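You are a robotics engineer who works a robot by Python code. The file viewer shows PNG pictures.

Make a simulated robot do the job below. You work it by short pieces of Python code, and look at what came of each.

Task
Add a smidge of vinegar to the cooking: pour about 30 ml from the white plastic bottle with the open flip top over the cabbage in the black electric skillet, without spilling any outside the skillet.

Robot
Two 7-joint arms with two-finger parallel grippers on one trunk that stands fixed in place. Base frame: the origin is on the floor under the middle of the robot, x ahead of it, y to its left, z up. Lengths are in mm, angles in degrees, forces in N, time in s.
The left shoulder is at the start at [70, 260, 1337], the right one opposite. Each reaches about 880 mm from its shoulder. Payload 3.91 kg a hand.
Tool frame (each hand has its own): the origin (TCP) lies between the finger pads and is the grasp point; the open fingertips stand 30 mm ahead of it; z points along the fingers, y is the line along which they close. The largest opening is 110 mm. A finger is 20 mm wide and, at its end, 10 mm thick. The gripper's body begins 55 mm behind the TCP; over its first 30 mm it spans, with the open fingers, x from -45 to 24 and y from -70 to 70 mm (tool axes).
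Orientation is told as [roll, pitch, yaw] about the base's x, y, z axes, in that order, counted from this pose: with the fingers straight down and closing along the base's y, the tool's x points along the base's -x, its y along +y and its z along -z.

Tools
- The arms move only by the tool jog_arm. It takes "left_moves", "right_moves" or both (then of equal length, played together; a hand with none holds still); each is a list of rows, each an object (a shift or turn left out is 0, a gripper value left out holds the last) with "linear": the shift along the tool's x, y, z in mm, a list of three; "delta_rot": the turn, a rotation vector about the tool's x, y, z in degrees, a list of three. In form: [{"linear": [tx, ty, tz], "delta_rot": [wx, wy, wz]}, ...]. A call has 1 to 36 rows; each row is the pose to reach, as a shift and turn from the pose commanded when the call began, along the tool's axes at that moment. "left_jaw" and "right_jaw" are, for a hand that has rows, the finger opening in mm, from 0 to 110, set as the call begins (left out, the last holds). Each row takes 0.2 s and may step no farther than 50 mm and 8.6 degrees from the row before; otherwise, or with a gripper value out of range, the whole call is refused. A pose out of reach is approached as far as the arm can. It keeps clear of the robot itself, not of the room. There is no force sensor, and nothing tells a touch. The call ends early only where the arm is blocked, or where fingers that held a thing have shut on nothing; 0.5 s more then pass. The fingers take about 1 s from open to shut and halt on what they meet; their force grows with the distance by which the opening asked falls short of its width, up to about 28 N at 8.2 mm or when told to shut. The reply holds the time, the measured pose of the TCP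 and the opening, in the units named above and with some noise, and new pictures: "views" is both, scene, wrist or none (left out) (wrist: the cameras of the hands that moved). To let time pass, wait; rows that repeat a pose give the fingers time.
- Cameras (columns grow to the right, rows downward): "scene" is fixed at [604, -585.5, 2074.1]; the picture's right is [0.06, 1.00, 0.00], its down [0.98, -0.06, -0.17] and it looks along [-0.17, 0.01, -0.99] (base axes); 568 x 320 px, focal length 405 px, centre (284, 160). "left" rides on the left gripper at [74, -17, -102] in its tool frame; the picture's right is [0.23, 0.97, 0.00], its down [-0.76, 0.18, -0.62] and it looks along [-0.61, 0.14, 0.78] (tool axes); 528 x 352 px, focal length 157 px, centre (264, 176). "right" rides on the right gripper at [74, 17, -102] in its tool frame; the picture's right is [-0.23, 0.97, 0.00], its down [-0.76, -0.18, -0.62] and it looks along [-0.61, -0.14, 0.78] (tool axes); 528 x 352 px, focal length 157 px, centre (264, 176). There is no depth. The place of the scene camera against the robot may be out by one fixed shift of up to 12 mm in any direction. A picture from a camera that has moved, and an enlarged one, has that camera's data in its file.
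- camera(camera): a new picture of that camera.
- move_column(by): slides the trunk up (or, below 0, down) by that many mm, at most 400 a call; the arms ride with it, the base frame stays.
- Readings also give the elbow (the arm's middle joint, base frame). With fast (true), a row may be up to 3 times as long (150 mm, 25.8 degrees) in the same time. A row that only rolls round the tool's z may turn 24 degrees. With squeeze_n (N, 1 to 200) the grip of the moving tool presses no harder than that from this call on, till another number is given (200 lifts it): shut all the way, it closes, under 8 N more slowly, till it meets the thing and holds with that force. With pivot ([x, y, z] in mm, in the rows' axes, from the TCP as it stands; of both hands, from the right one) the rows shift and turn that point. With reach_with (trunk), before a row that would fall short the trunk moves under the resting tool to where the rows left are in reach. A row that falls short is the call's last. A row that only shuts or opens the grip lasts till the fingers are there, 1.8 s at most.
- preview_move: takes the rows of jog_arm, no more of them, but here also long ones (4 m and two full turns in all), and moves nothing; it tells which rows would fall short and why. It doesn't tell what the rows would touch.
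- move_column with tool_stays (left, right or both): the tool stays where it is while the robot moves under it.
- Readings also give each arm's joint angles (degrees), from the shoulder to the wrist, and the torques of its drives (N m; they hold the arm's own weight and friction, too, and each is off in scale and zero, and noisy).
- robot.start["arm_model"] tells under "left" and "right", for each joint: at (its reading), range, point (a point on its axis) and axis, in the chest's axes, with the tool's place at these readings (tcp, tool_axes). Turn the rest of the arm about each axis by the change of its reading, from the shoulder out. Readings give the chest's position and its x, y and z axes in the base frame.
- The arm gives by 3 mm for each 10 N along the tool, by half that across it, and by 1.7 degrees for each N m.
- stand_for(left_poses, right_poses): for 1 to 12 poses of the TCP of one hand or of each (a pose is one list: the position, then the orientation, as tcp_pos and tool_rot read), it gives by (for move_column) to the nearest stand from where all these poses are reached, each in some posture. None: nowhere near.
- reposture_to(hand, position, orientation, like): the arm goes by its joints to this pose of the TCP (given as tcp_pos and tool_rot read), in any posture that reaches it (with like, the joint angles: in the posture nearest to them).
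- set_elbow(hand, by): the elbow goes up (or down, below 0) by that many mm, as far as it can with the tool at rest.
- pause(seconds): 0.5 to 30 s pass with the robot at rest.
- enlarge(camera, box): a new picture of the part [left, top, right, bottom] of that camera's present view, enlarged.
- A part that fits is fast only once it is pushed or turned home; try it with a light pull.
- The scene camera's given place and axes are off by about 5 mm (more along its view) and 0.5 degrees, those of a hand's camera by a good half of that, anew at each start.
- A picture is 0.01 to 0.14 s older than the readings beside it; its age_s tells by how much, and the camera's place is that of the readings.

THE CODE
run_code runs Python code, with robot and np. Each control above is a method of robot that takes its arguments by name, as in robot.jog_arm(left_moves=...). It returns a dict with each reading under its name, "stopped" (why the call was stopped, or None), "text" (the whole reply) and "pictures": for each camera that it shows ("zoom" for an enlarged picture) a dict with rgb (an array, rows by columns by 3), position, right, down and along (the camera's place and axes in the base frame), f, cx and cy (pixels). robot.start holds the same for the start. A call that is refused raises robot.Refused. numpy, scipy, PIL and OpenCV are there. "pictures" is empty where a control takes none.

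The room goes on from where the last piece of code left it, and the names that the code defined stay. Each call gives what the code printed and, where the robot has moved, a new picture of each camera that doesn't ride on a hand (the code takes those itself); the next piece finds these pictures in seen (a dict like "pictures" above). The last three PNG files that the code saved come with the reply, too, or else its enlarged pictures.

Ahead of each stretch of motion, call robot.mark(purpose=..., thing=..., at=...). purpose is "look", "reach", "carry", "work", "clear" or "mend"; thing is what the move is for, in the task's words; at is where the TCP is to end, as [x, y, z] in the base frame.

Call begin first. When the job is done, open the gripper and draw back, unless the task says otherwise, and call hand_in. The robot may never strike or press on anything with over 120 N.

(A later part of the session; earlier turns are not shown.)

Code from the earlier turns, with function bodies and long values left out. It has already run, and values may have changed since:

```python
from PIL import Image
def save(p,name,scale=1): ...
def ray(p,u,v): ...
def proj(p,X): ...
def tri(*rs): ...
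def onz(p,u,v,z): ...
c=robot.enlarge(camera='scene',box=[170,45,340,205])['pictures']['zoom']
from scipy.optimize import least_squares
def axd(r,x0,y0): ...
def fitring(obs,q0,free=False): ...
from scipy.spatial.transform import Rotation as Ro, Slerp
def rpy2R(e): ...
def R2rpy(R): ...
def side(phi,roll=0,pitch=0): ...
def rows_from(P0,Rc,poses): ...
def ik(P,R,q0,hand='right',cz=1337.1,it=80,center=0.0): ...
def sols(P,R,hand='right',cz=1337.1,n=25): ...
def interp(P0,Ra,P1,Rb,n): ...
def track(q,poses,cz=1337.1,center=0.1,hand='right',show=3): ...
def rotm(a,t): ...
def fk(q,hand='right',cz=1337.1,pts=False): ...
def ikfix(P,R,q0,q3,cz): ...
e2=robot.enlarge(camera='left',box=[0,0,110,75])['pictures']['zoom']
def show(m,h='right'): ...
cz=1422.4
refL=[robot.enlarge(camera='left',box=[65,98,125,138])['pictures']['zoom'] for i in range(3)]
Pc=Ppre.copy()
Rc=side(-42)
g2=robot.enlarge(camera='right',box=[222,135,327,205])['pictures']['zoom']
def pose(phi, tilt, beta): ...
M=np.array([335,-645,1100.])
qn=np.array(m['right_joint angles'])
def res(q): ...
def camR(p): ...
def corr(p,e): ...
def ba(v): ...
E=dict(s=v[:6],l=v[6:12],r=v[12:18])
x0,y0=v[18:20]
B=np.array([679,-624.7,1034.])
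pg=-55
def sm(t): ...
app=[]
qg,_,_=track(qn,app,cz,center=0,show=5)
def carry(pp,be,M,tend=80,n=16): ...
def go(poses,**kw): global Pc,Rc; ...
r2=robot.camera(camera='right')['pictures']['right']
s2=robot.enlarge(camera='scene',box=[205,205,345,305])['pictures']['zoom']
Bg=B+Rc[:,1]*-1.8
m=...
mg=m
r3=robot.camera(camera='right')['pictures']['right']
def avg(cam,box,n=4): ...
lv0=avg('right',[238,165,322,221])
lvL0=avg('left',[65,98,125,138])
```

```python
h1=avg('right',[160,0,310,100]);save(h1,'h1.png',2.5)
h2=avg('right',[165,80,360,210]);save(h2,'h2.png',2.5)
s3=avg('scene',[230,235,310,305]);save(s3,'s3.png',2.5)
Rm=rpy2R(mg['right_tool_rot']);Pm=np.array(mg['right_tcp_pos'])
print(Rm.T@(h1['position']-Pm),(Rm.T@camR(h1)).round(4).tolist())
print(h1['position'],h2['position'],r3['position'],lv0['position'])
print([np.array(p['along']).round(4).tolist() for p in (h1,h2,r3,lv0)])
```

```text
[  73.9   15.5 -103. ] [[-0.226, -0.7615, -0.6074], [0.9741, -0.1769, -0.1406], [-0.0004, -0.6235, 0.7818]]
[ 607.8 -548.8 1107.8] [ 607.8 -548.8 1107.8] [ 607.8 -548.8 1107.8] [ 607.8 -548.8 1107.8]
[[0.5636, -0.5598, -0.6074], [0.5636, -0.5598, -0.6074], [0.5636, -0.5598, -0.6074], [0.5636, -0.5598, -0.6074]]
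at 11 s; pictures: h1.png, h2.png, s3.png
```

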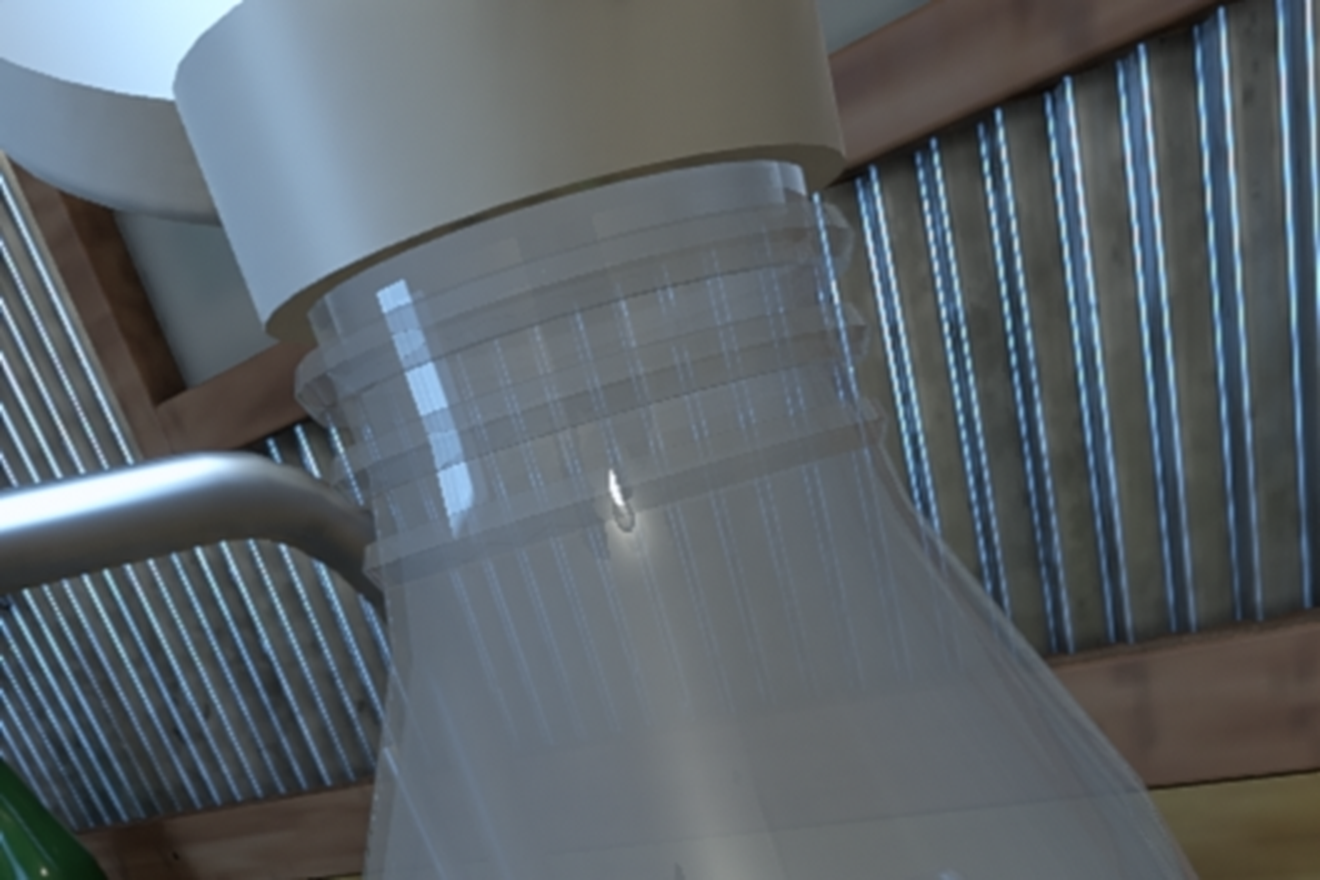

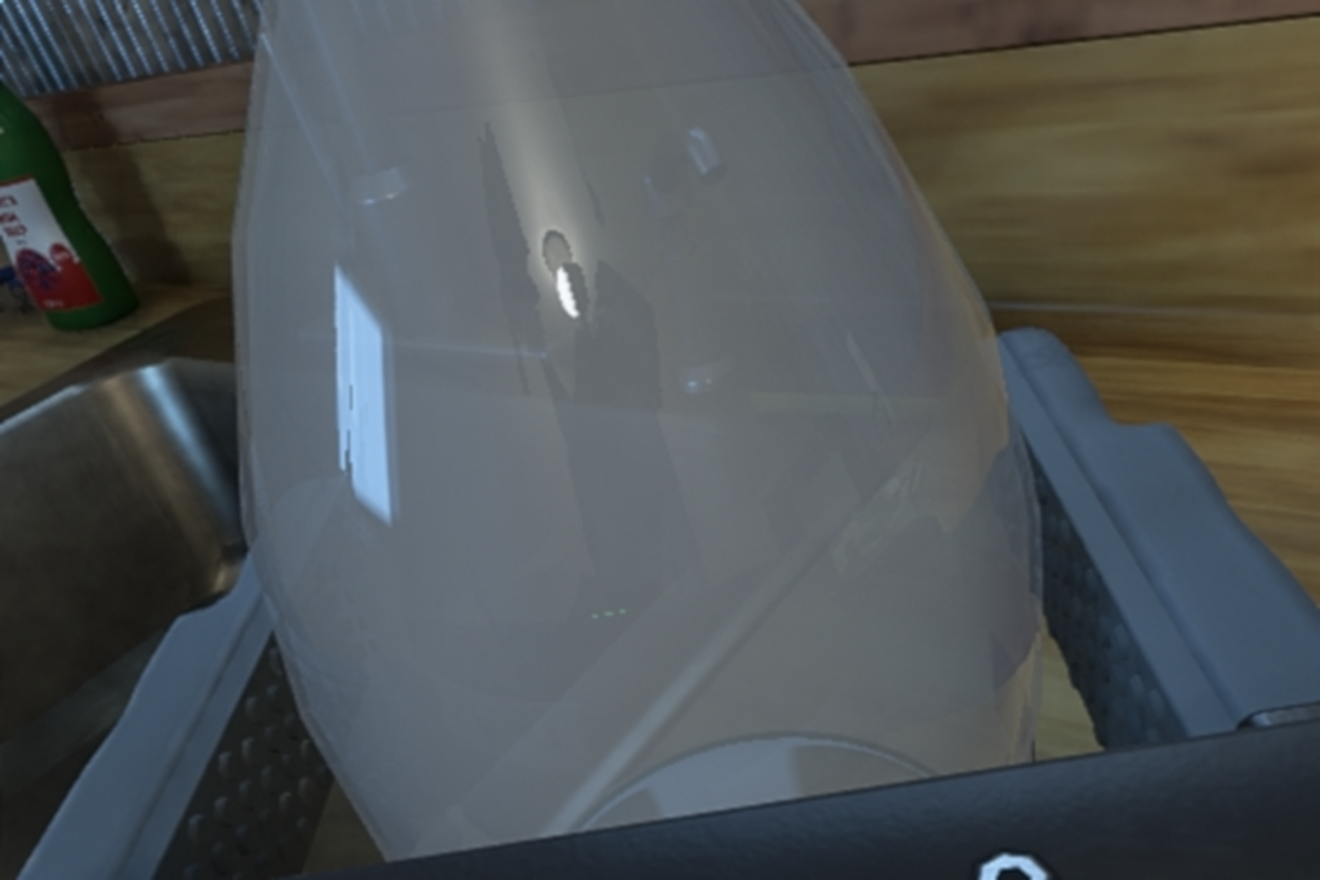

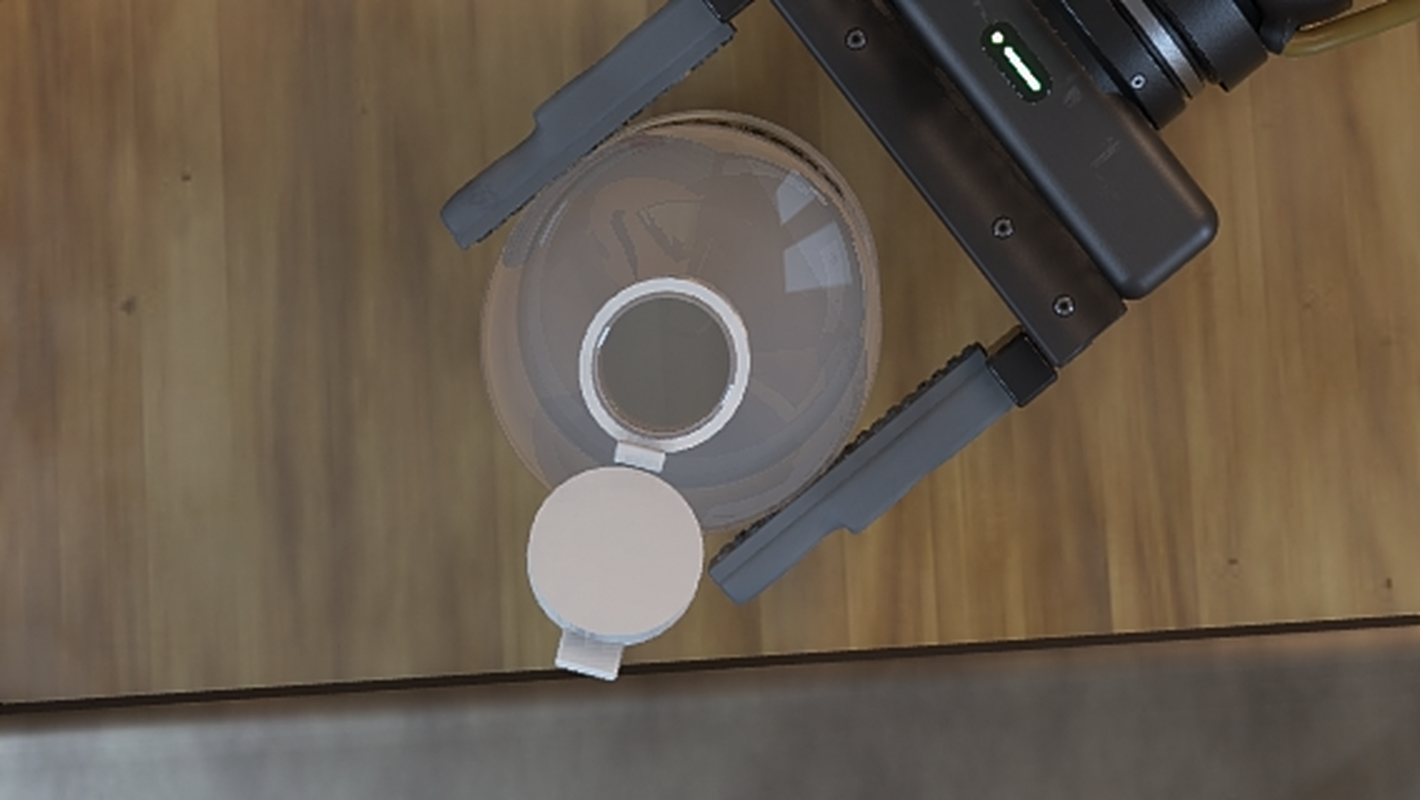

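```python
HL=[(h1,174,88),(h1,265,325),(h1,310,315),(h1,362,562),(h1,387,640),(h1,383,740),(h1,364,870),(h2,259,20),(h2,246,125),(h2,232,245),(h2,235,380),(h2,244,535),(h2,273,625),(h2,302,712),(h2,340,783),(h2,384,855)]
HR=[(h1,818,5),(h1,846,160),(h1,803,172),(h1,884,420),(h1,900,478),(h1,1040,655),(h1,1120,752),(h1,1190,865),(h2,835,50),(h2,912,172),(h2,983,300),(h2,1015,410),(h2,1038,505),(h2,1043,620),(h2,1038,690),(h2,1034,750)]
def res(q):
    f=lambda t:axd(ray(corr(t[0],E['r']),t[1]/2.5,t[2]/2.5),*q)[0]
    return [f(HL[0])-17,f(HL[1])-17,f(HR[0])+17,f(HR[1])+17,f(HL[-3])-43.7,f(HL[-2])-43.7,f(HR[-3])+43.7,f(HR[-2])+43.7]
s_=least_squares(res,[679,-624]);xb,yb=s_.x;print(s_.x,s_.fun)
for H in (HL,HR): print(np.array([axd(ray(corr(p,E['r']),u/2.5,w/2.5),xb,yb) for p,u,w in H]).T)
ringR=[(200,594),(250,546),(320,492),(400,447),(500,407),(600,384),(690,377),(780,384),(860,400),(940,430),(1008,467)]
def fr(p,pts,cx,cy,R=None):
    f=lambda q:[np.hypot(*(onz(p,u/2.5,w/2.5,q[0])[:2]-[cx,cy]))-(R or q[1]) for u,w in pts]
    s=least_squares(f,[970,40]);return s.x,np.abs(s.fun).max().round(2)
print(fr(corr(lv0,E['r']),ringR,xb,yb),fr(corr(lv0,E['r']),ringR,xb,yb,40.5))
ringG=[(475,585),(510,540),(560,502),(620,475),(700,457),(780,458),(840,472),(885,495)]
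print(fr(corr(g2,E['r']),ringG,x0,y0),fr(corr(g2,E['r']),ringG,x0,y0,40.5))
ringL=[(235,250),(240,320),(275,400),(330,480),(400,550),(480,612),(560,655),(640,682),(710,693),(880,560),(862,497)]
print(fr(corr(refL[0],E['l']),ringL,x0,y0),fr(corr(refL[0],E['l']),ringL,x0,y0,40.5))
sc3=corr(s3,E['s'])
print('mouth inner',np.linalg.norm(onz(sc3,599/2.5,364/2.5,1129)-onz(sc3,731/2.5,364/2.5,1129)),'cap',np.linalg.norm(onz(sc3,579/2.5,364/2.5,1129)-onz(sc3,751/2.5,364/2.5,1129)),'liq',np.linalg.norm(onz(sc3,518/2.5,315/2.5,970)-onz(sc3,862/2.5,315/2.5,970)))
# inner profile, height from the bottom
PH=np.array([2,5,10,20,26,100,107,132,143,153,165,177,186,193,197,215.]);PR=np.array([34,39,42,42,40.7,40.7,42.4,42.4,40,37,31.7,25.8,19.6,15,13.7,13.5])
hh=np.arange(2.25,215,0.5);rr=np.interp(hh,PH,PR)
def vol(tilt,head):
    # tilt in deg; head = level above the lip (mm)
    t=np.radians(tilt);lev=215*np.cos(t)-13.5*np.sin(t)+head
    s=np.clip((lev-hh*np.cos(t))/np.sin(t)/rr,-1,1)
    return (rr**2*(np.arcsin(s)+np.pi/2+s*np.sqrt(1-s*s))).sum()*0.5/1000
print('full',(np.pi*rr**2).sum()*.5/1000,[(L,round((np.pi*rr[hh<L]**2).sum()*.5/1000)) for L in (52,56,60)])
print([(t,round(vol(t,0))) for t in range(82,93)])
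```

```text
[ 681.9 -626.5] [-0.4 -0.3 -0.   0.   0.   0.5 -0.2  0.5]
[[  16.6   16.7   14.2   16.5   16.8   19.4   23.7   19.3   23.7   29.    34.    40.    41.8   43.7   44.2   44.1]
 [1129.1 1119.8 1119.8 1108.8 1104.9 1100.1 1093.7 1100.6 1093.9 1085.8 1075.4 1062.5 1052.9 1042.8 1032.4 1020. ]]
[[ -17.   -17.   -14.5  -16.3  -16.6  -23.4  -27.6  -31.4  -28.1  -33.6  -39.1  -41.7  -43.6  -43.9  -43.2  -42.6]
 [1125.3 1119.4 1119.6 1108.2 1105.3 1094.5 1088.1 1080.6 1087.  1076.2 1064.1 1052.8 1042.  1026.6 1015.6 1005.1]]
(array([967.9,  39.1]), np.float64(0.32)) (array([966.4,  40. ]), np.float64(0.39))
(array([973.3,  38.8]), np.float64(1.65)) (array([971.7,  40. ]), np.float64(2.03))
(array([972.5,  40.2]), np.float64(0.86)) (array([972.4,  40. ]), np.float64(0.8))
mouth inner 26.00400829601335 cap 33.88401088379287 liq 79.3836403597003
full 905.7000026277924 [(52, 261), (56, 282), (60, 303)]
[(82, 502), (83, 471), (84, 440), (85, 408), (86, 377), (87, 346), (88, 315), (89, 285), (90, 255), (91, 226), (92, 197)]
at 11 s; pictures: none, as the robot has not moved
```

```python
def s5(t): t=np.clip(t,0,1);return t**3*(10-15*t+6*t*t)
M=np.array([338,-642,1097.]);pp=-63;be=12
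def pourpose(t): R=pose(pp,t,be);return (M-pose(pp,90,be)[:,0]*95+np.array([0,0,max(0,90-t)*0.9]),R)
def carry(tend=82,n=28):
    Tp=pourpose(tend)[0];ps=[]
    for t in np.linspace(0,1,n+1)[1:]:
        s=sm((t-0.06)/0.82);P=Bg*(1-s)+Tp*s
        P[2]=Bg[2]+132*sm(t/0.42)-(Bg[2]+132-Tp[2])*sm((t-0.55)/0.45)
        ps.append((P,pose(pg+(pp-pg)*sm((t-0.55)/0.45),tend*sm((t-0.2)/0.8),be)))
    return ps
an=np.linspace(0,2*np.pi,24)
bp=np.array([[h-120,44*np.cos(a_),44*np.sin(a_)] for h in (0,40,80,130) for a_ in an]+[[x,y,z] for x in(-45,24) for y in(-62,62) for z in(-55,-100)]+[[x,y,30] for x in(-10,10) for y in(-55,55)])
def clear(ps):
    o=[]
    for P,R in ps:
        W=P+bp@R.T;k=(W[:,0]<530)&(W[:,1]<-470)
        o.append(round(W[k,2].min()-1015) if k.any() else None)
    return o
cp=carry();print(clear(cp))
qg=np.array(mg['right_joint angles'])
print(track(qg,cp+[pourpose(t) for t in (86,90,94)],cz,center=0.01,show=3))
print(robot.preview_move(right_moves=rows_from(Pc,Rc,cp+[pourpose(t) for t in (86,90,94)]))['text'])
```

```text
[None, None, None, None, None, None, None, 72, 84, 91, 95, 94, 62, 26, 26, 28, 30, 31, 31, 32, 32, 31, 31, 31, 30, 30, 29, 28]
   2 [  69.9   33.6 -131.8   46.7  -19.2  -70.6  -17.1] elbow [ 371.  -450.  1290.7] 0.0
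   5 [  78.3   41.5 -131.5   65.3  -23.3  -79.4  -17.2] elbow [ 358.4 -493.3 1342.2] 0.0
   8 [  85.1   51.1 -129.1   83.7  -26.3  -87.6  -15.7] elbow [ 323.7 -539.3 1381.3] 0.0
   11 [  88.1   59.6 -128.1   98.4  -25.2  -93.3   -9.5] elbow [ 282.  -573.7 1396.4] 0.0
   14 [  91.5   65.5 -132.7  109.9  -24.4  -96.8    5.3] elbow [ 248.5 -594.6 1406.4] 0.0
   17 [  94.    69.5 -137.5  118.3  -27.9  -99.6   26.3] elbow [ 223.3 -607.  1410.6] 0.0
   20 [  91.2   71.1 -138.7  122.   -30.6 -102.5   47.1] elbow [ 212.5 -611.2 1402.3] 0.0
   23 [  86.1   70.5 -137.5  121.8  -31.3 -104.2   63.2] elbow [ 214.2 -609.5 1389.8] 0.0
   26 [  82.    69.5 -134.8  120.   -31.6 -104.3   71.1] elbow [ 218.5 -606.6 1379.7] 0.0
   29 [  81.2   68.2 -135.2  118.8  -36.8 -103.9   85.7] elbow [ 225.3 -603.2 1376.3] 0.0
(array([  81.6,   68. , -135.8,  118.8,  -39.2, -103.8,   92.2]), np.float64(6.205351396902261e-06), np.float64(8.260354938386826))
every row is in reach
at 11 s; pictures: scene
```

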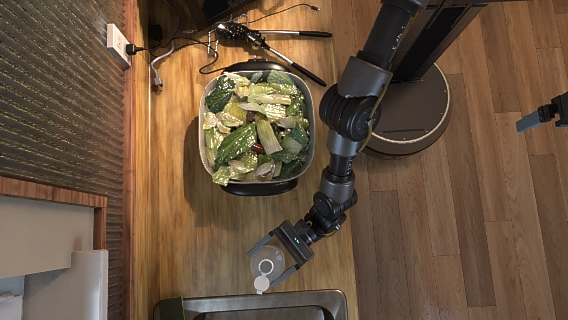

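```python
rimS=np.array([(1008,400),(1009,470),(1006,530),(997,575),(978,615),(945,647),(900,669),(850,682),(780,690),(700,691)])
rimE=[(345,20),(368,120),(378,220),(365,300),(335,350),(280,385),(200,395),(100,390)]
for z in range(1000,1040,5):
    A=np.array([onz(corr(c,E['s']),u/2.5,w/2.5,z)[:2] for u,w in rimS]);tt=np.linspace(0,len(A)-1,300);A=np.c_[np.interp(tt,range(len(A)),A[:,0]),np.interp(tt,range(len(A)),A[:,1])]
    print(z,np.array([np.linalg.norm(A-onz(corr(e2,E['l']),u/2,w/2,z)[:2],axis=1).min() for u,w in rimE]))
for u,w in [(430,420),(1010,420),(710,128),(720,690)]: print(onz(corr(c,E['s']),u/2.5,w/2.5,1015))
```

```text
1000 [30.7 28.  21.6 13.1  6.9  0.6  3.4  6.4]
1005 [25.8 24.  19.2 12.5  6.9  1.3  1.9  4.8]
1010 [20.9 19.9 16.8 11.8  6.4  2.   0.5  3.3]
1015 [16.1 15.8 14.1  9.9  5.8  2.6  0.3  1.7]
1020 [11.2 11.4 10.1  7.5  5.2  2.5  0.9  0.3]
1025 [6.3 6.5 6.  5.2 4.3 2.  1.6 1.5]
1030 [1.5 1.6 2.  2.8 2.  1.4 2.3 2.3]
1035 [3.6 3.3 2.1 0.5 0.4 0.9 2.1 3. ]
[ 319.7 -789.9 1015. ]
[ 339.3 -480.  1015. ]
[ 164.1 -631.9 1015. ]
[ 474.7 -642.7 1015. ]
at 11 s; pictures: none, as the robot has not moved
```

```python
M=np.array([338,-642,1103.])
def carry(tend=82,n=28,H=150):
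    Tp=pourpose(tend)[0];ps=[]
    for t in np.linspace(0,1,n+1)[1:]:
        s=sm((t-0.06)/0.82);P=Bg*(1-s)+Tp*s
        P[2]=Bg[2]+H*sm(t/0.45)-(Bg[2]+H-Tp[2])*sm((t-0.55)/0.45)
        ps.append((P,pose(pg+(pp-pg)*sm((t-0.55)/0.45),tend*sm((t-0.2)/0.8),be)))
    return ps
cp=carry();print([None if x is None else x-16 for x in clear(cp)])
pv=robot.preview_move(right_moves=rows_from(Pc,Rc,cp+[pourpose(t) for t in (86,90,94)]));print(pv['text'])
if 'every row' in pv['text']:
    robot.mark(purpose='carry',thing='vinegar bottle, over the cabbage in the skillet',at=[float(v) for v in cp[-1][0]])
    m=go(cp);show(m)
    tiltof=lambda R:np.degrees(np.arccos(R[2,0]))
    print('tilt',tiltof(rpy2R(m['right_tool_rot'])))
    r4=avg('right',[120,0,435,210]);save(r4,'r4.png',2.5)
    s4=avg('scene',[200,95,360,225]);save(s4,'s4.png',2.5)
    l4=robot.camera(camera='left')['pictures']['left'];save(l4,'l4.png',2)
```

```text
[None, None, None, None, None, None, None, 61, 75, 85, 92, 95, 64, 28, 28, 30, 31, 31, 31, 30, 29, 27, 25, 23, 22, 20, 19, 18]
every row is in reach
t 17.4 stopped None tcp [412.5, -581.6, 1109.4] rot [-77.8, 8.2, 39.2] w 83.8 
 q [75.0, 72.0, -123.3, 120.7, -38.1, -104.6, 71.9] elbow [200.5, -612.8, 1369.9] chest [-0.2, -0.7, 1422.9] 
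 tq [9.49, 4.31, 5.04, 3.15, 0.41, -1.51, 0.26]
tilt 81.8
at 17 s; pictures: scene, r4.png, s4.png, l4.png
```

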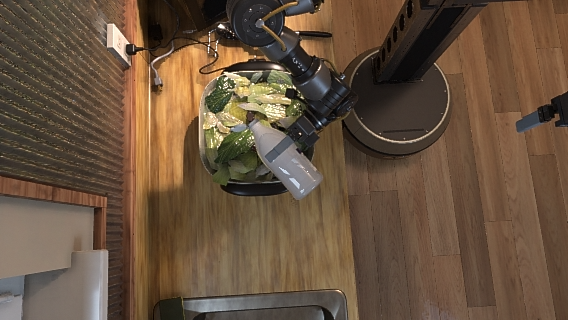

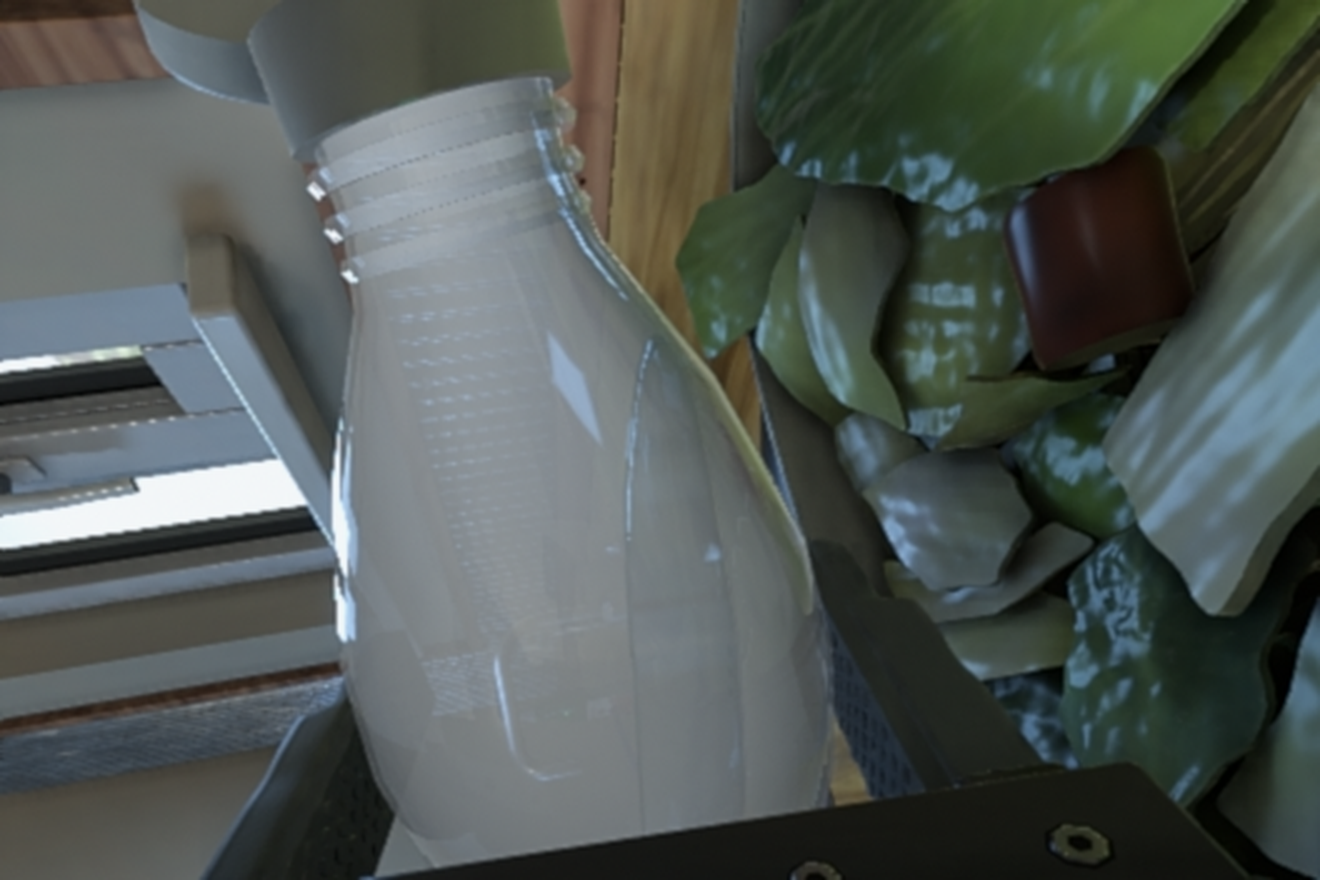

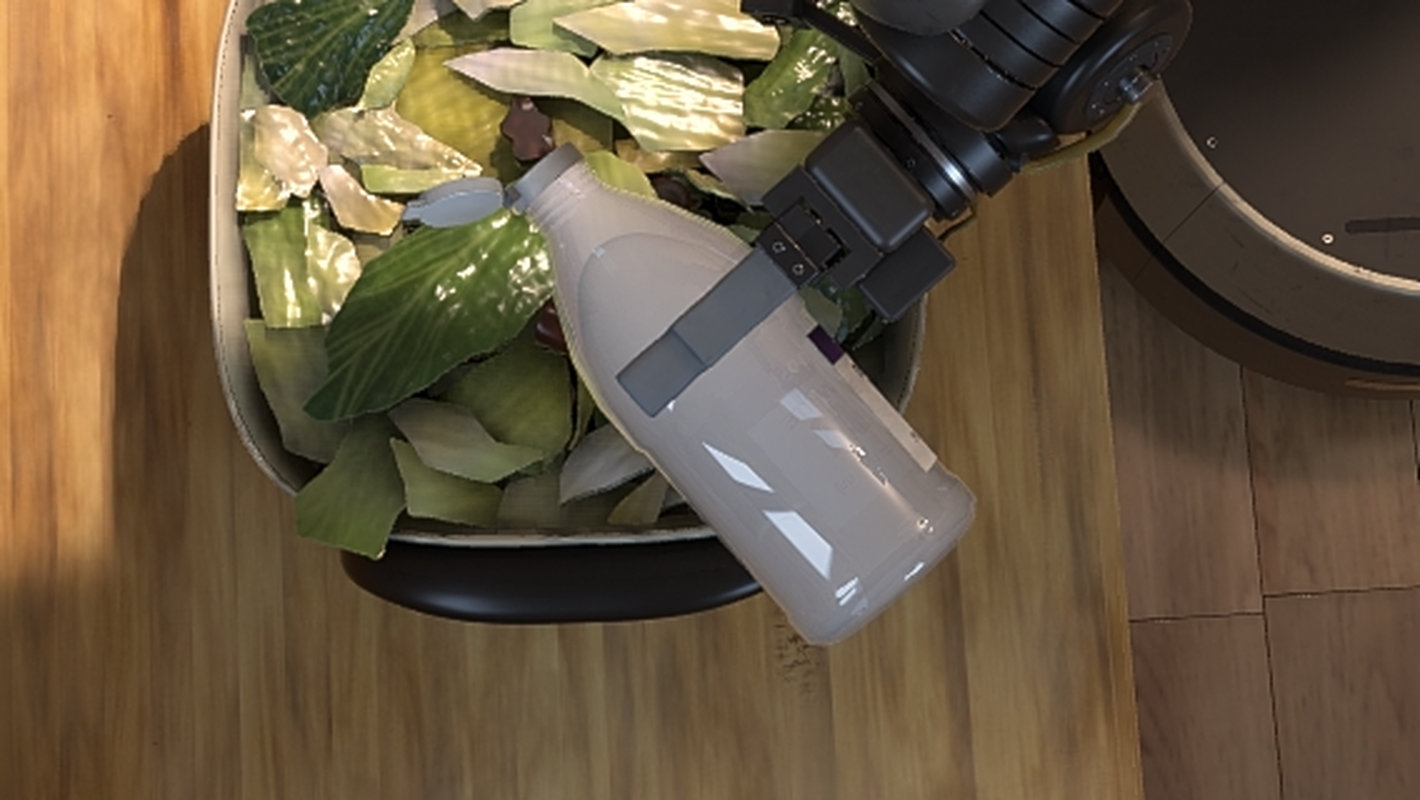

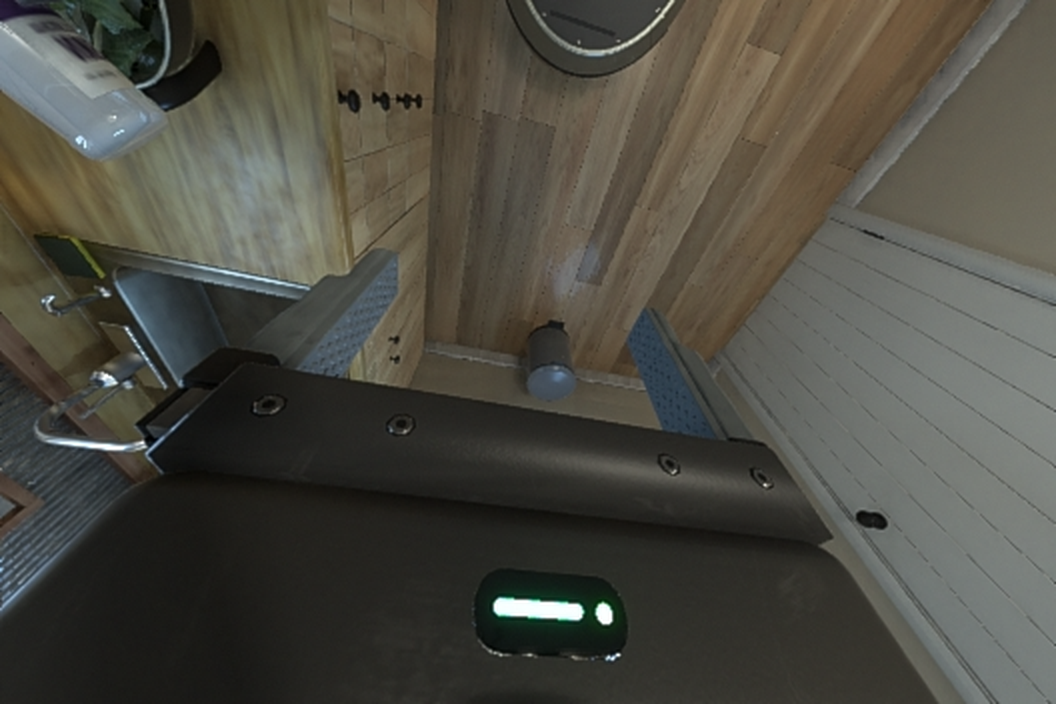

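```python
import cv2
k1=avg('right',[160,0,310,100]);save(k1,'k1.png',2.5)
k2=avg('right',[165,80,360,210]);save(k2,'k2.png',2.5)
k3=avg('left',[0,20,96,84]);save(k3,'k3.png',2.5)
p1=robot.enlarge(camera='right',box=[165,80,360,210])['pictures']['zoom'];p2=robot.enlarge(camera='right',box=[165,80,360,210])
print(np.abs(p1['rgb'].astype(float)-p2['pictures']['zoom']['rgb']).mean(),p2.keys(),p2['text'],p1['position'],p2['pictures']['zoom']['position'],r4['position'])
```

```text
1.1995397870752984 dict_keys(['stopped', 'text', '2.71 times; it has an f, cx and cy of its own', 'pictures']) 2.71 times; it has an f, cx and cy of its own [ 290.6 -548.1 1126.9] [ 290.6 -548.1 1126.9] [ 290.6 -548.1 1126.9]
at 17 s; pictures: k1.png, k2.png, k3.png
```

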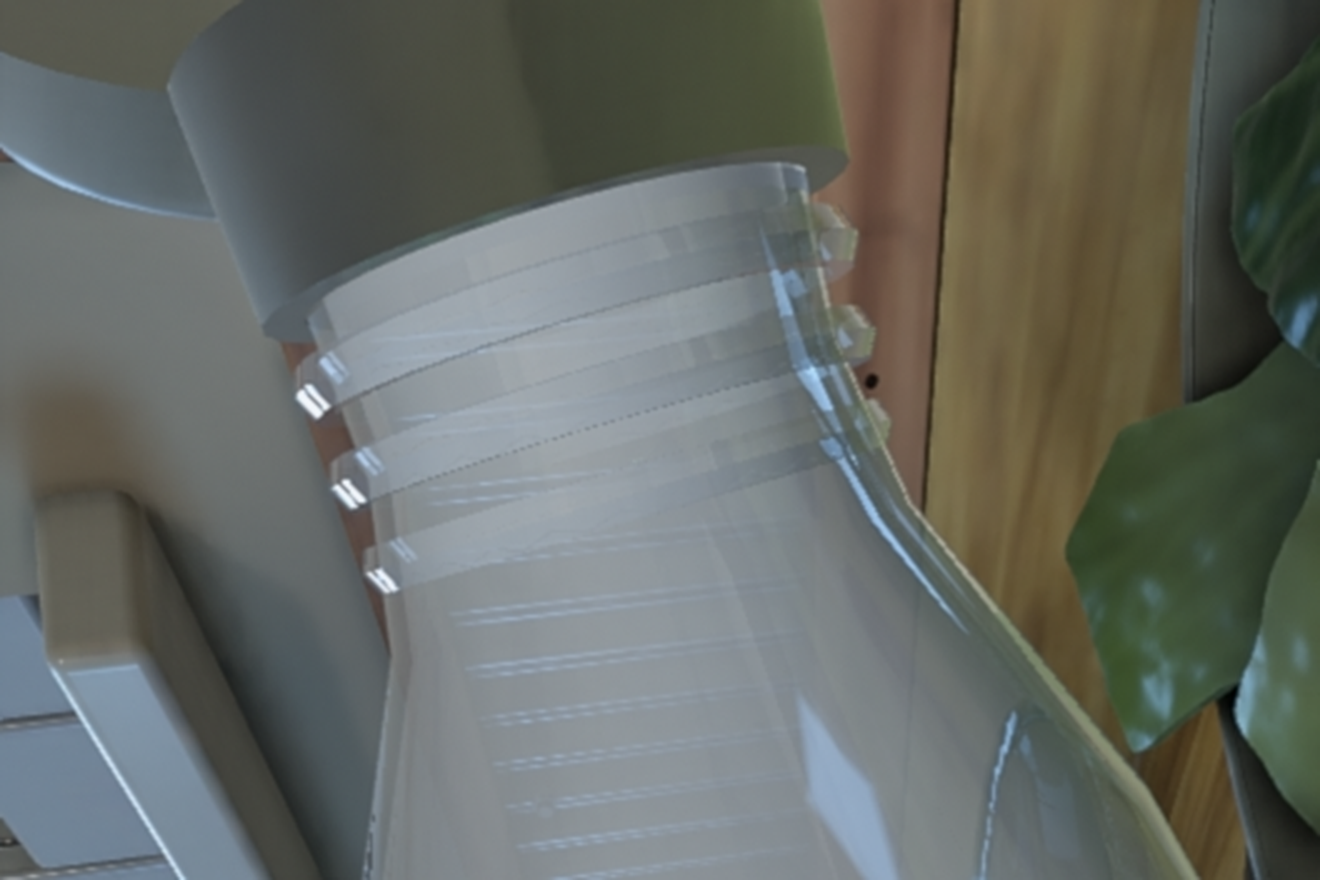

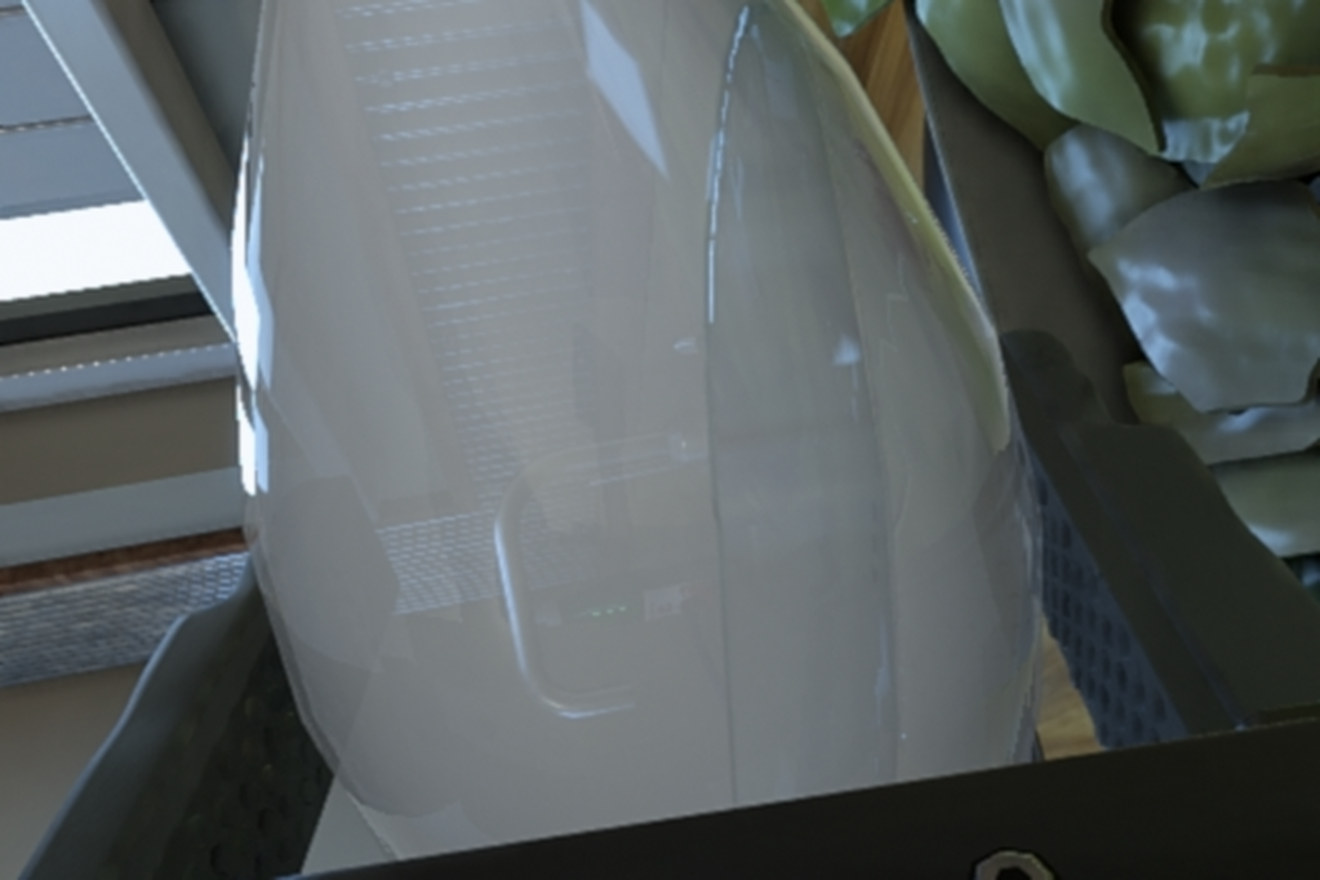

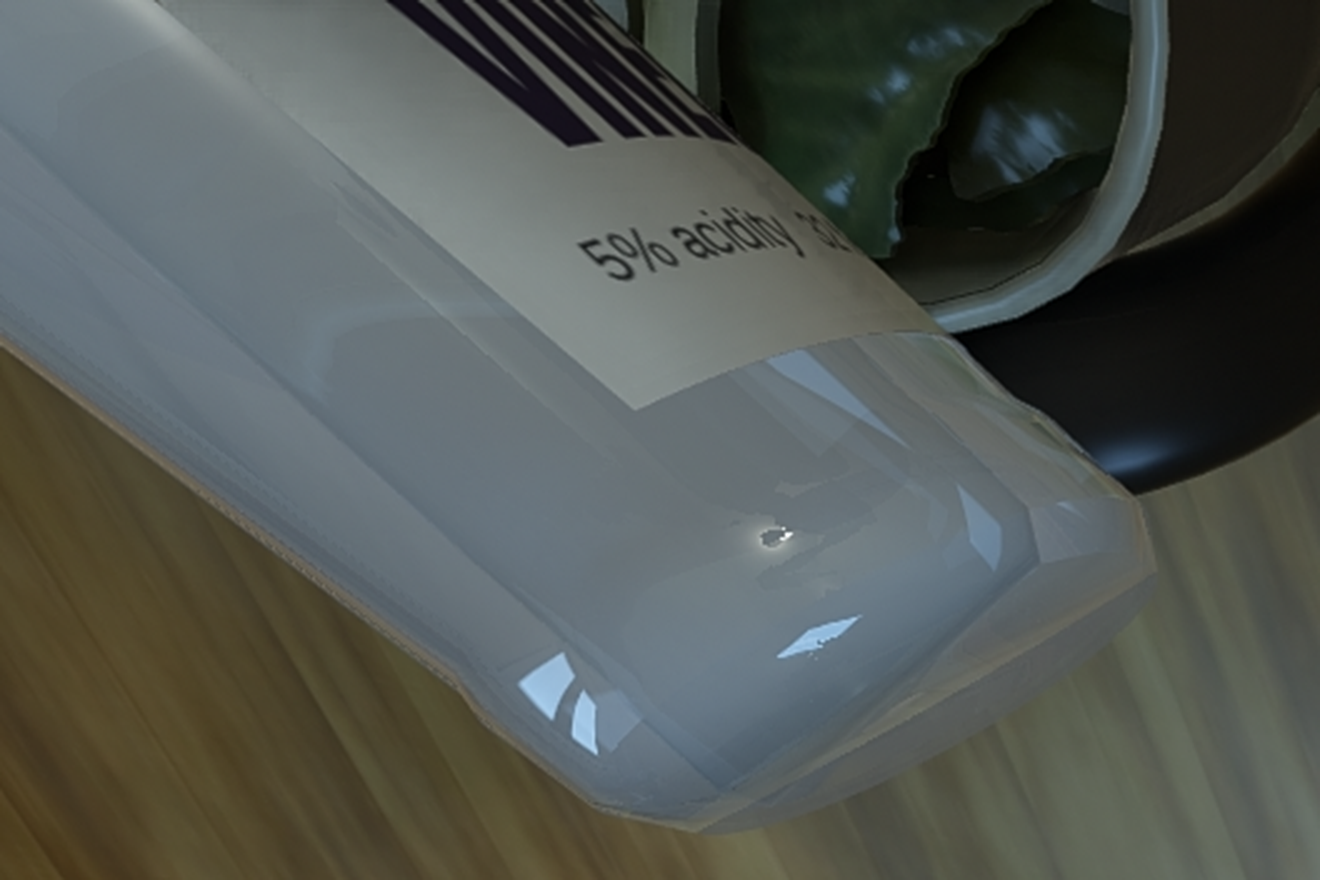

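```python
from scipy.ndimage import gaussian_filter,map_coordinates
from scipy.optimize import minimize
import time
CG=corr(h2,E['r']);OB=np.array([xb,yb,914.])
def bcam(p): return dict(CG,position=CG['position']-OB,f=p['f'],cx=p['cx'],cy=p['cy'],rgb=p['rgb'])
def upv(p): return camR(CG)@camR(corr(p,E['r'])).T@[0,0,1.]
def tilt_az(p): n=upv(p);return np.degrees(np.arccos(n[2])),np.arctan2(n[1],n[0])
def outline(tilt,az,s88,hs,side_):
    # s88: level above the axis (across the bottle) at h=88
    s=s88-(hs-88)/np.tan(np.radians(tilt));r=np.interp(hs,PH,PR);ok=np.abs(s)<r
    w=np.sqrt(np.clip(r*r-s*s,0,None));e1=np.array([np.cos(az),np.sin(az),0]);e2=np.array([np.sin(az),-np.cos(az),0])
    return (s[:,None]*e1+side_*w[:,None]*e2+hs[:,None]*[0,0,1.])[ok]
def vol88(tilt,s88):
    s=np.clip((s88-(hh-88)/np.tan(np.radians(tilt)))/rr,-1,1)
    return (rr**2*(np.arcsin(s)+np.pi/2+s*np.sqrt(1-s*s))).sum()*0.5/1000
def head88(tilt,s88): return s88-127/np.tan(np.radians(tilt))+13.5
def measure(p,hs=np.arange(56,135,0.5),rng_=np.arange(-18,-3,0.02),tilt=None):
    cam=bcam(p);t0,az=tilt_az(p);t0=tilt or t0;g=np.log(np.asarray(p['rgb'],float).mean(2)+5);G=-gaussian_filter(g,(1.5,1.3),order=(0,1));G=np.clip(G,-0.02,0.02)
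    a_,b_=[proj(cam,outline(t0,az,s,hs,1)) for s in (-13,-8)]
    uv=a_[None]+(b_-a_)[None]*((rng_+13)/5)[:,None,None]
    Mx=map_coordinates(G,[uv[...,1]-.5,uv[...,0]-.5],order=1)
    sc_=Mx.mean(1);s=rng_[sc_.argmax()]
    near=np.abs(rng_-s)<0.8
    parts=[rng_[near][x.mean(1)[near].argmax()] for x in np.array_split(Mx,5,axis=1)]
    return dict(tilt=round(t0,2),az=az,s=round(s,2),V=round(vol88(t0,s),1),head=round(head88(t0,s),2),score=round(sc_.max(),4),parts=np.round(parts,2).tolist())
def draw(p,r_,name,k=2.5):
    im=np.asarray(p['rgb'],float);im=cv2.resize(np.clip((im-80)*2.8,0,255).astype(np.uint8),None,fx=k,fy=k,interpolation=cv2.INTER_CUBIC)
    for sd_ in (1,-1):
        for u,w in proj(bcam(p),outline(r_['tilt'],r_['az'],r_['s'],np.arange(50,216,5.),sd_)): cv2.circle(im,(int(u*k),int(w*k)),2,(255,0,0),-1)
    Image.fromarray(im).save(name)
t_=time.time();r_=measure(k2);print(r_,time.time()-t_);draw(k2,r_,'o1.png')
BOX=[215,125,335,205]
for i in range(4):
    p=robot.enlarge(camera='right',box=BOX)['pictures']['zoom'];r_=measure(p);print(r_)
draw(p,r_,'o2.png');ref82=avg('right',BOX,6);print(measure(ref82))
```

```text
{'tilt': np.float64(81.75), 'az': np.float64(0.823244848013761), 's': np.float64(-10.6), 'V': np.float64(295.8), 'head': np.float64(-15.51), 'score': np.float64(0.0167), 'parts': [-10.4, -10.6, -10.66, -10.6, -10.8]} 0.014040470123291016
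{'tilt': np.float64(81.75), 'az': np.float64(0.823244848013761), 's': np.float64(-10.76), 'V': np.float64(293.7), 'head': np.float64(-15.67), 'score': np.float64(0.017), 'parts': [-10.64, -10.7, -10.82, -10.76, -10.92]}
{'tilt': np.float64(81.75), 'az': np.float64(0.823244848013761), 's': np.float64(-10.76), 'V': np.float64(293.7), 'head': np.float64(-15.67), 'score': np.float64(0.0169), 'parts': [-10.64, -10.68, -10.82, -10.76, -10.92]}
{'tilt': np.float64(81.75), 'az': np.float64(0.823244848013761), 's': np.float64(-10.76), 'V': np.float64(293.7), 'head': np.float64(-15.67), 'score': np.float64(0.0169), 'parts': [-10.66, -10.7, -10.82, -10.76, -10.94]}
{'tilt': np.float64(81.75), 'az': np.float64(0.823244848013761), 's': np.float64(-10.76), 'V': np.float64(293.7), 'head': np.float64(-15.67), 'score': np.float64(0.017), 'parts': [-10.66, -10.7, -10.82, -10.78, -10.92]}
{'tilt': np.float64(81.75), 'az': np.float64(0.823244848013761), 's': np.float64(-10.76), 'V': np.float64(293.7), 'head': np.float64(-15.67), 'score': np.float64(0.0169), 'parts': [-10.64, -10.7, -10.82, -10.76, -10.92]}
at 17 s; pictures: o1.png, o2.png
```

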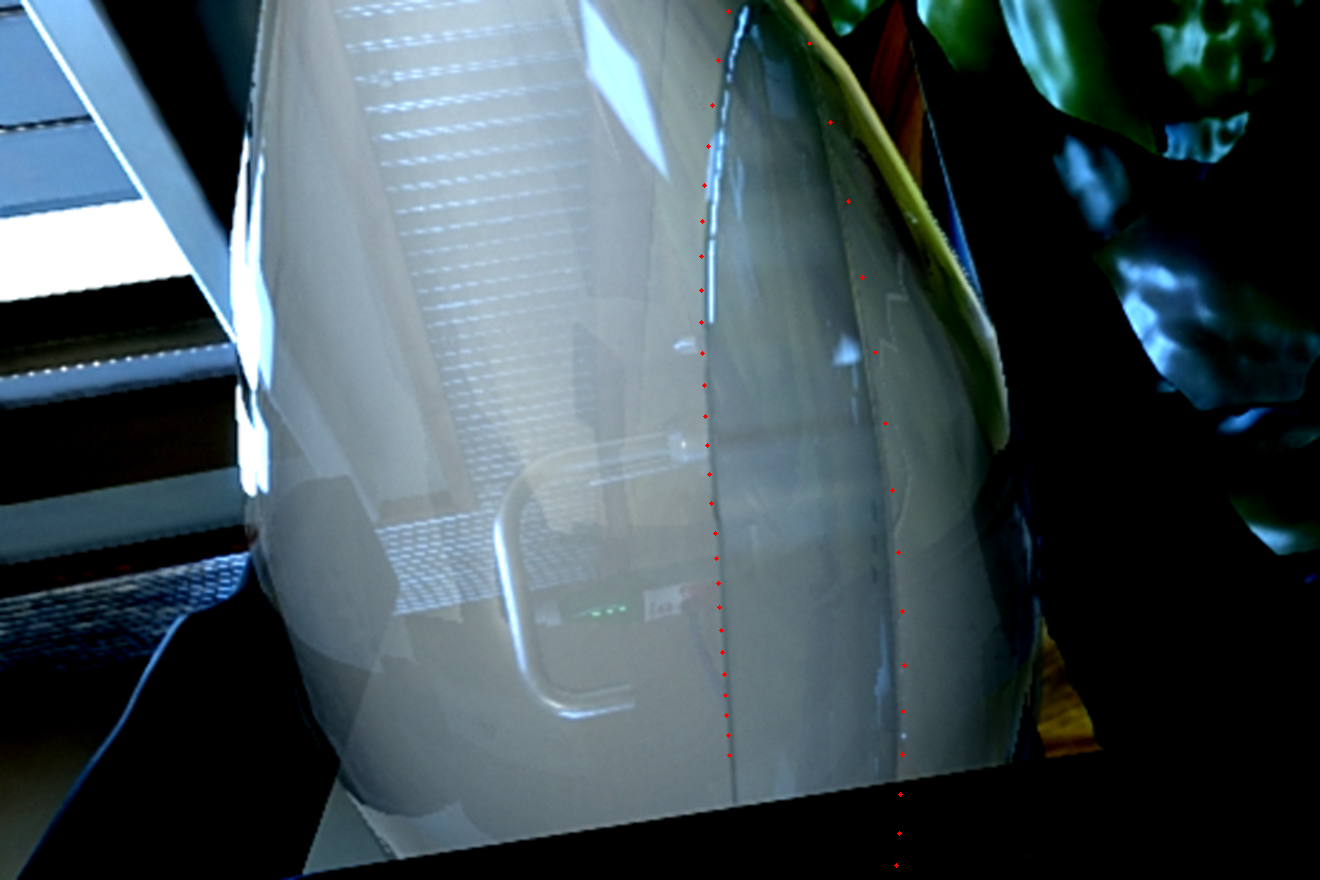

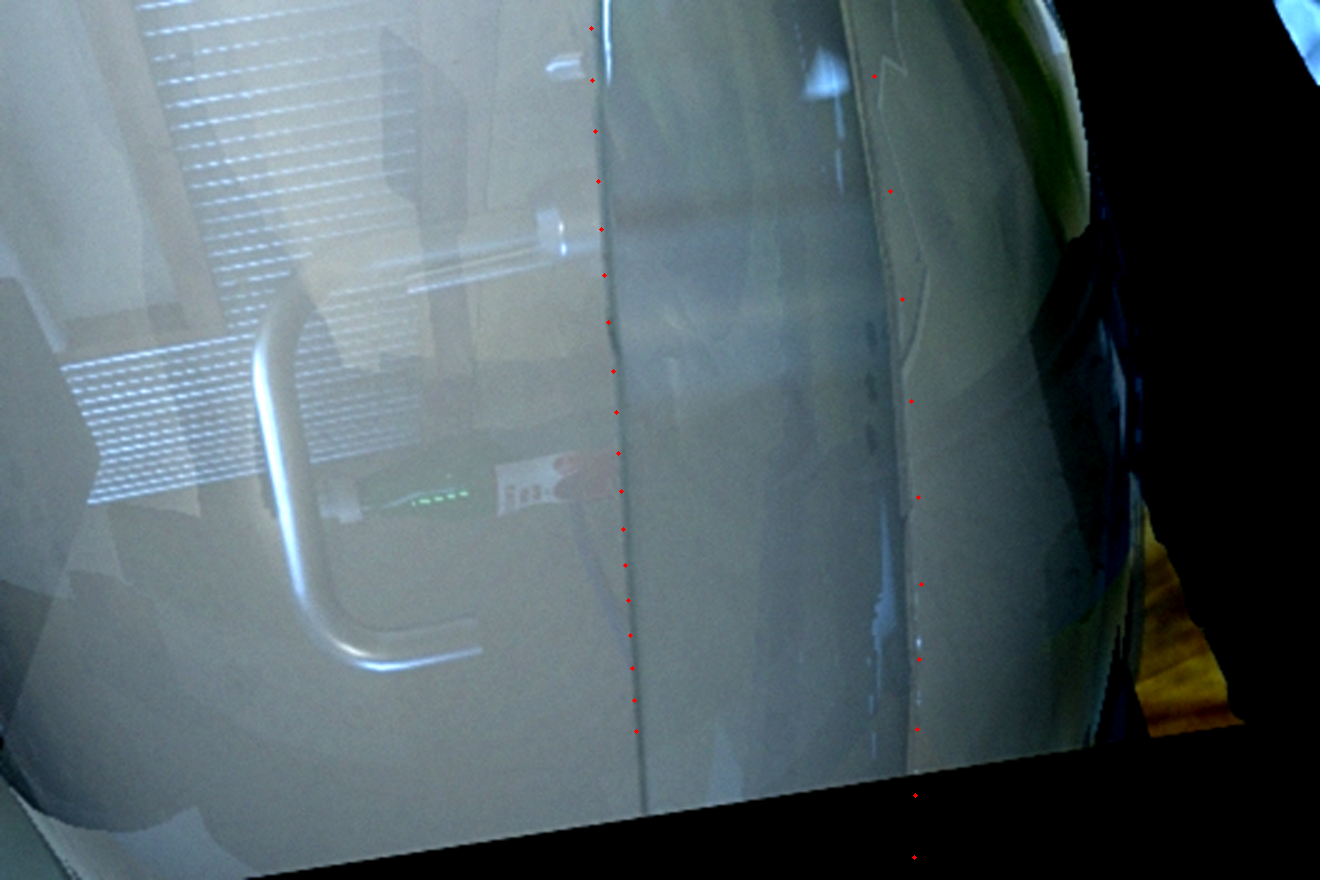

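```python
robot.mark(purpose='work',thing='pour about 30 ml of vinegar over the cabbage',at=[float(v) for v in pourpose(90)[0]])
tc=82
def tip(t1,n):
    global tc
    m=go([pourpose(tc+(t1-tc)*sm(s)) for s in np.linspace(0,1,n+1)[1:]]);tc=t1;return m
def fmt(r_): return ' '.join(f"{k}={r_[k] if k=='parts' else round(float(r_[k]),3)}" for k in r_)
m=tip(87.5,6);show(m)
t_=time.time()
for i in range(6):
    z=robot.enlarge(camera='right',box=BOX);p=z['pictures']['zoom'];r_=measure(p);print(round(time.time()-t_,2),p['age_s'],fmt(r_))
ref87=avg('right',BOX,4);r87=measure(ref87);print(fmt(r87))
r5=avg('right',[120,0,435,210]);draw(r5,r87,'o1.png')
SB=[215,95,295,150]
s5_=avg('scene',SB);save(s5_,'s5.png',2.5)
l5=avg('left',[0,20,96,84]);save(l5,'l5.png',2.5)
```

```text
t 19.0 stopped None tcp [411.9, -581.0, 1104.9] rot [-77.8, 2.6, 39.1] w 83.8 
 q [73.4, 71.4, -121.9, 119.9, -43.1, -104.5, 82.4] elbow [203.4, -609.7, 1365.5] chest [0.2, -0.8, 1422.0] 
 tq [10.14, 6.01, 4.93, 3.17, 0.34, -1.38, 0.22]
0.83 0.035 tilt=87.44 az=0.823 s=-10.98 V=288.1 head=-3.17 score=0.006 parts=[-10.76, -10.86, -11.02, -10.94, -11.02]
1.68 0.022 tilt=87.44 az=0.823 s=-11.1 V=286.5 head=-3.27 score=0.006 parts=[-10.88, -10.9, -11.02, -11.04, -11.26]
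2.66 0.032 tilt=87.45 az=0.823 s=-11.32 V=283.5 head=-3.48 score=0.006 parts=[-11.08, -11.12, -11.34, -11.22, -11.58]
3.51 0.041 tilt=87.46 az=0.823 s=-11.08 V=286.7 head=-3.22 score=0.006 parts=[-10.84, -10.9, -11.08, -11.0, -11.22]
4.47 0.051 tilt=87.46 az=0.823 s=-11.1 V=286.5 head=-3.23 score=0.006 parts=[-10.82, -10.92, -11.04, -11.06, -11.26]
5.8 0.051 tilt=87.46 az=0.823 s=-11.16 V=285.7 head=-3.29 score=0.006 parts=[-10.96, -11.04, -11.22, -10.96, -11.42]
tilt=87.46 az=0.823 s=-11.16 V=285.7 head=-3.29 score=0.006 parts=[-10.96, -11.04, -11.24, -10.94, -11.42]
at 20 s; pictures: scene, o1.png, s5.png, l5.png
```

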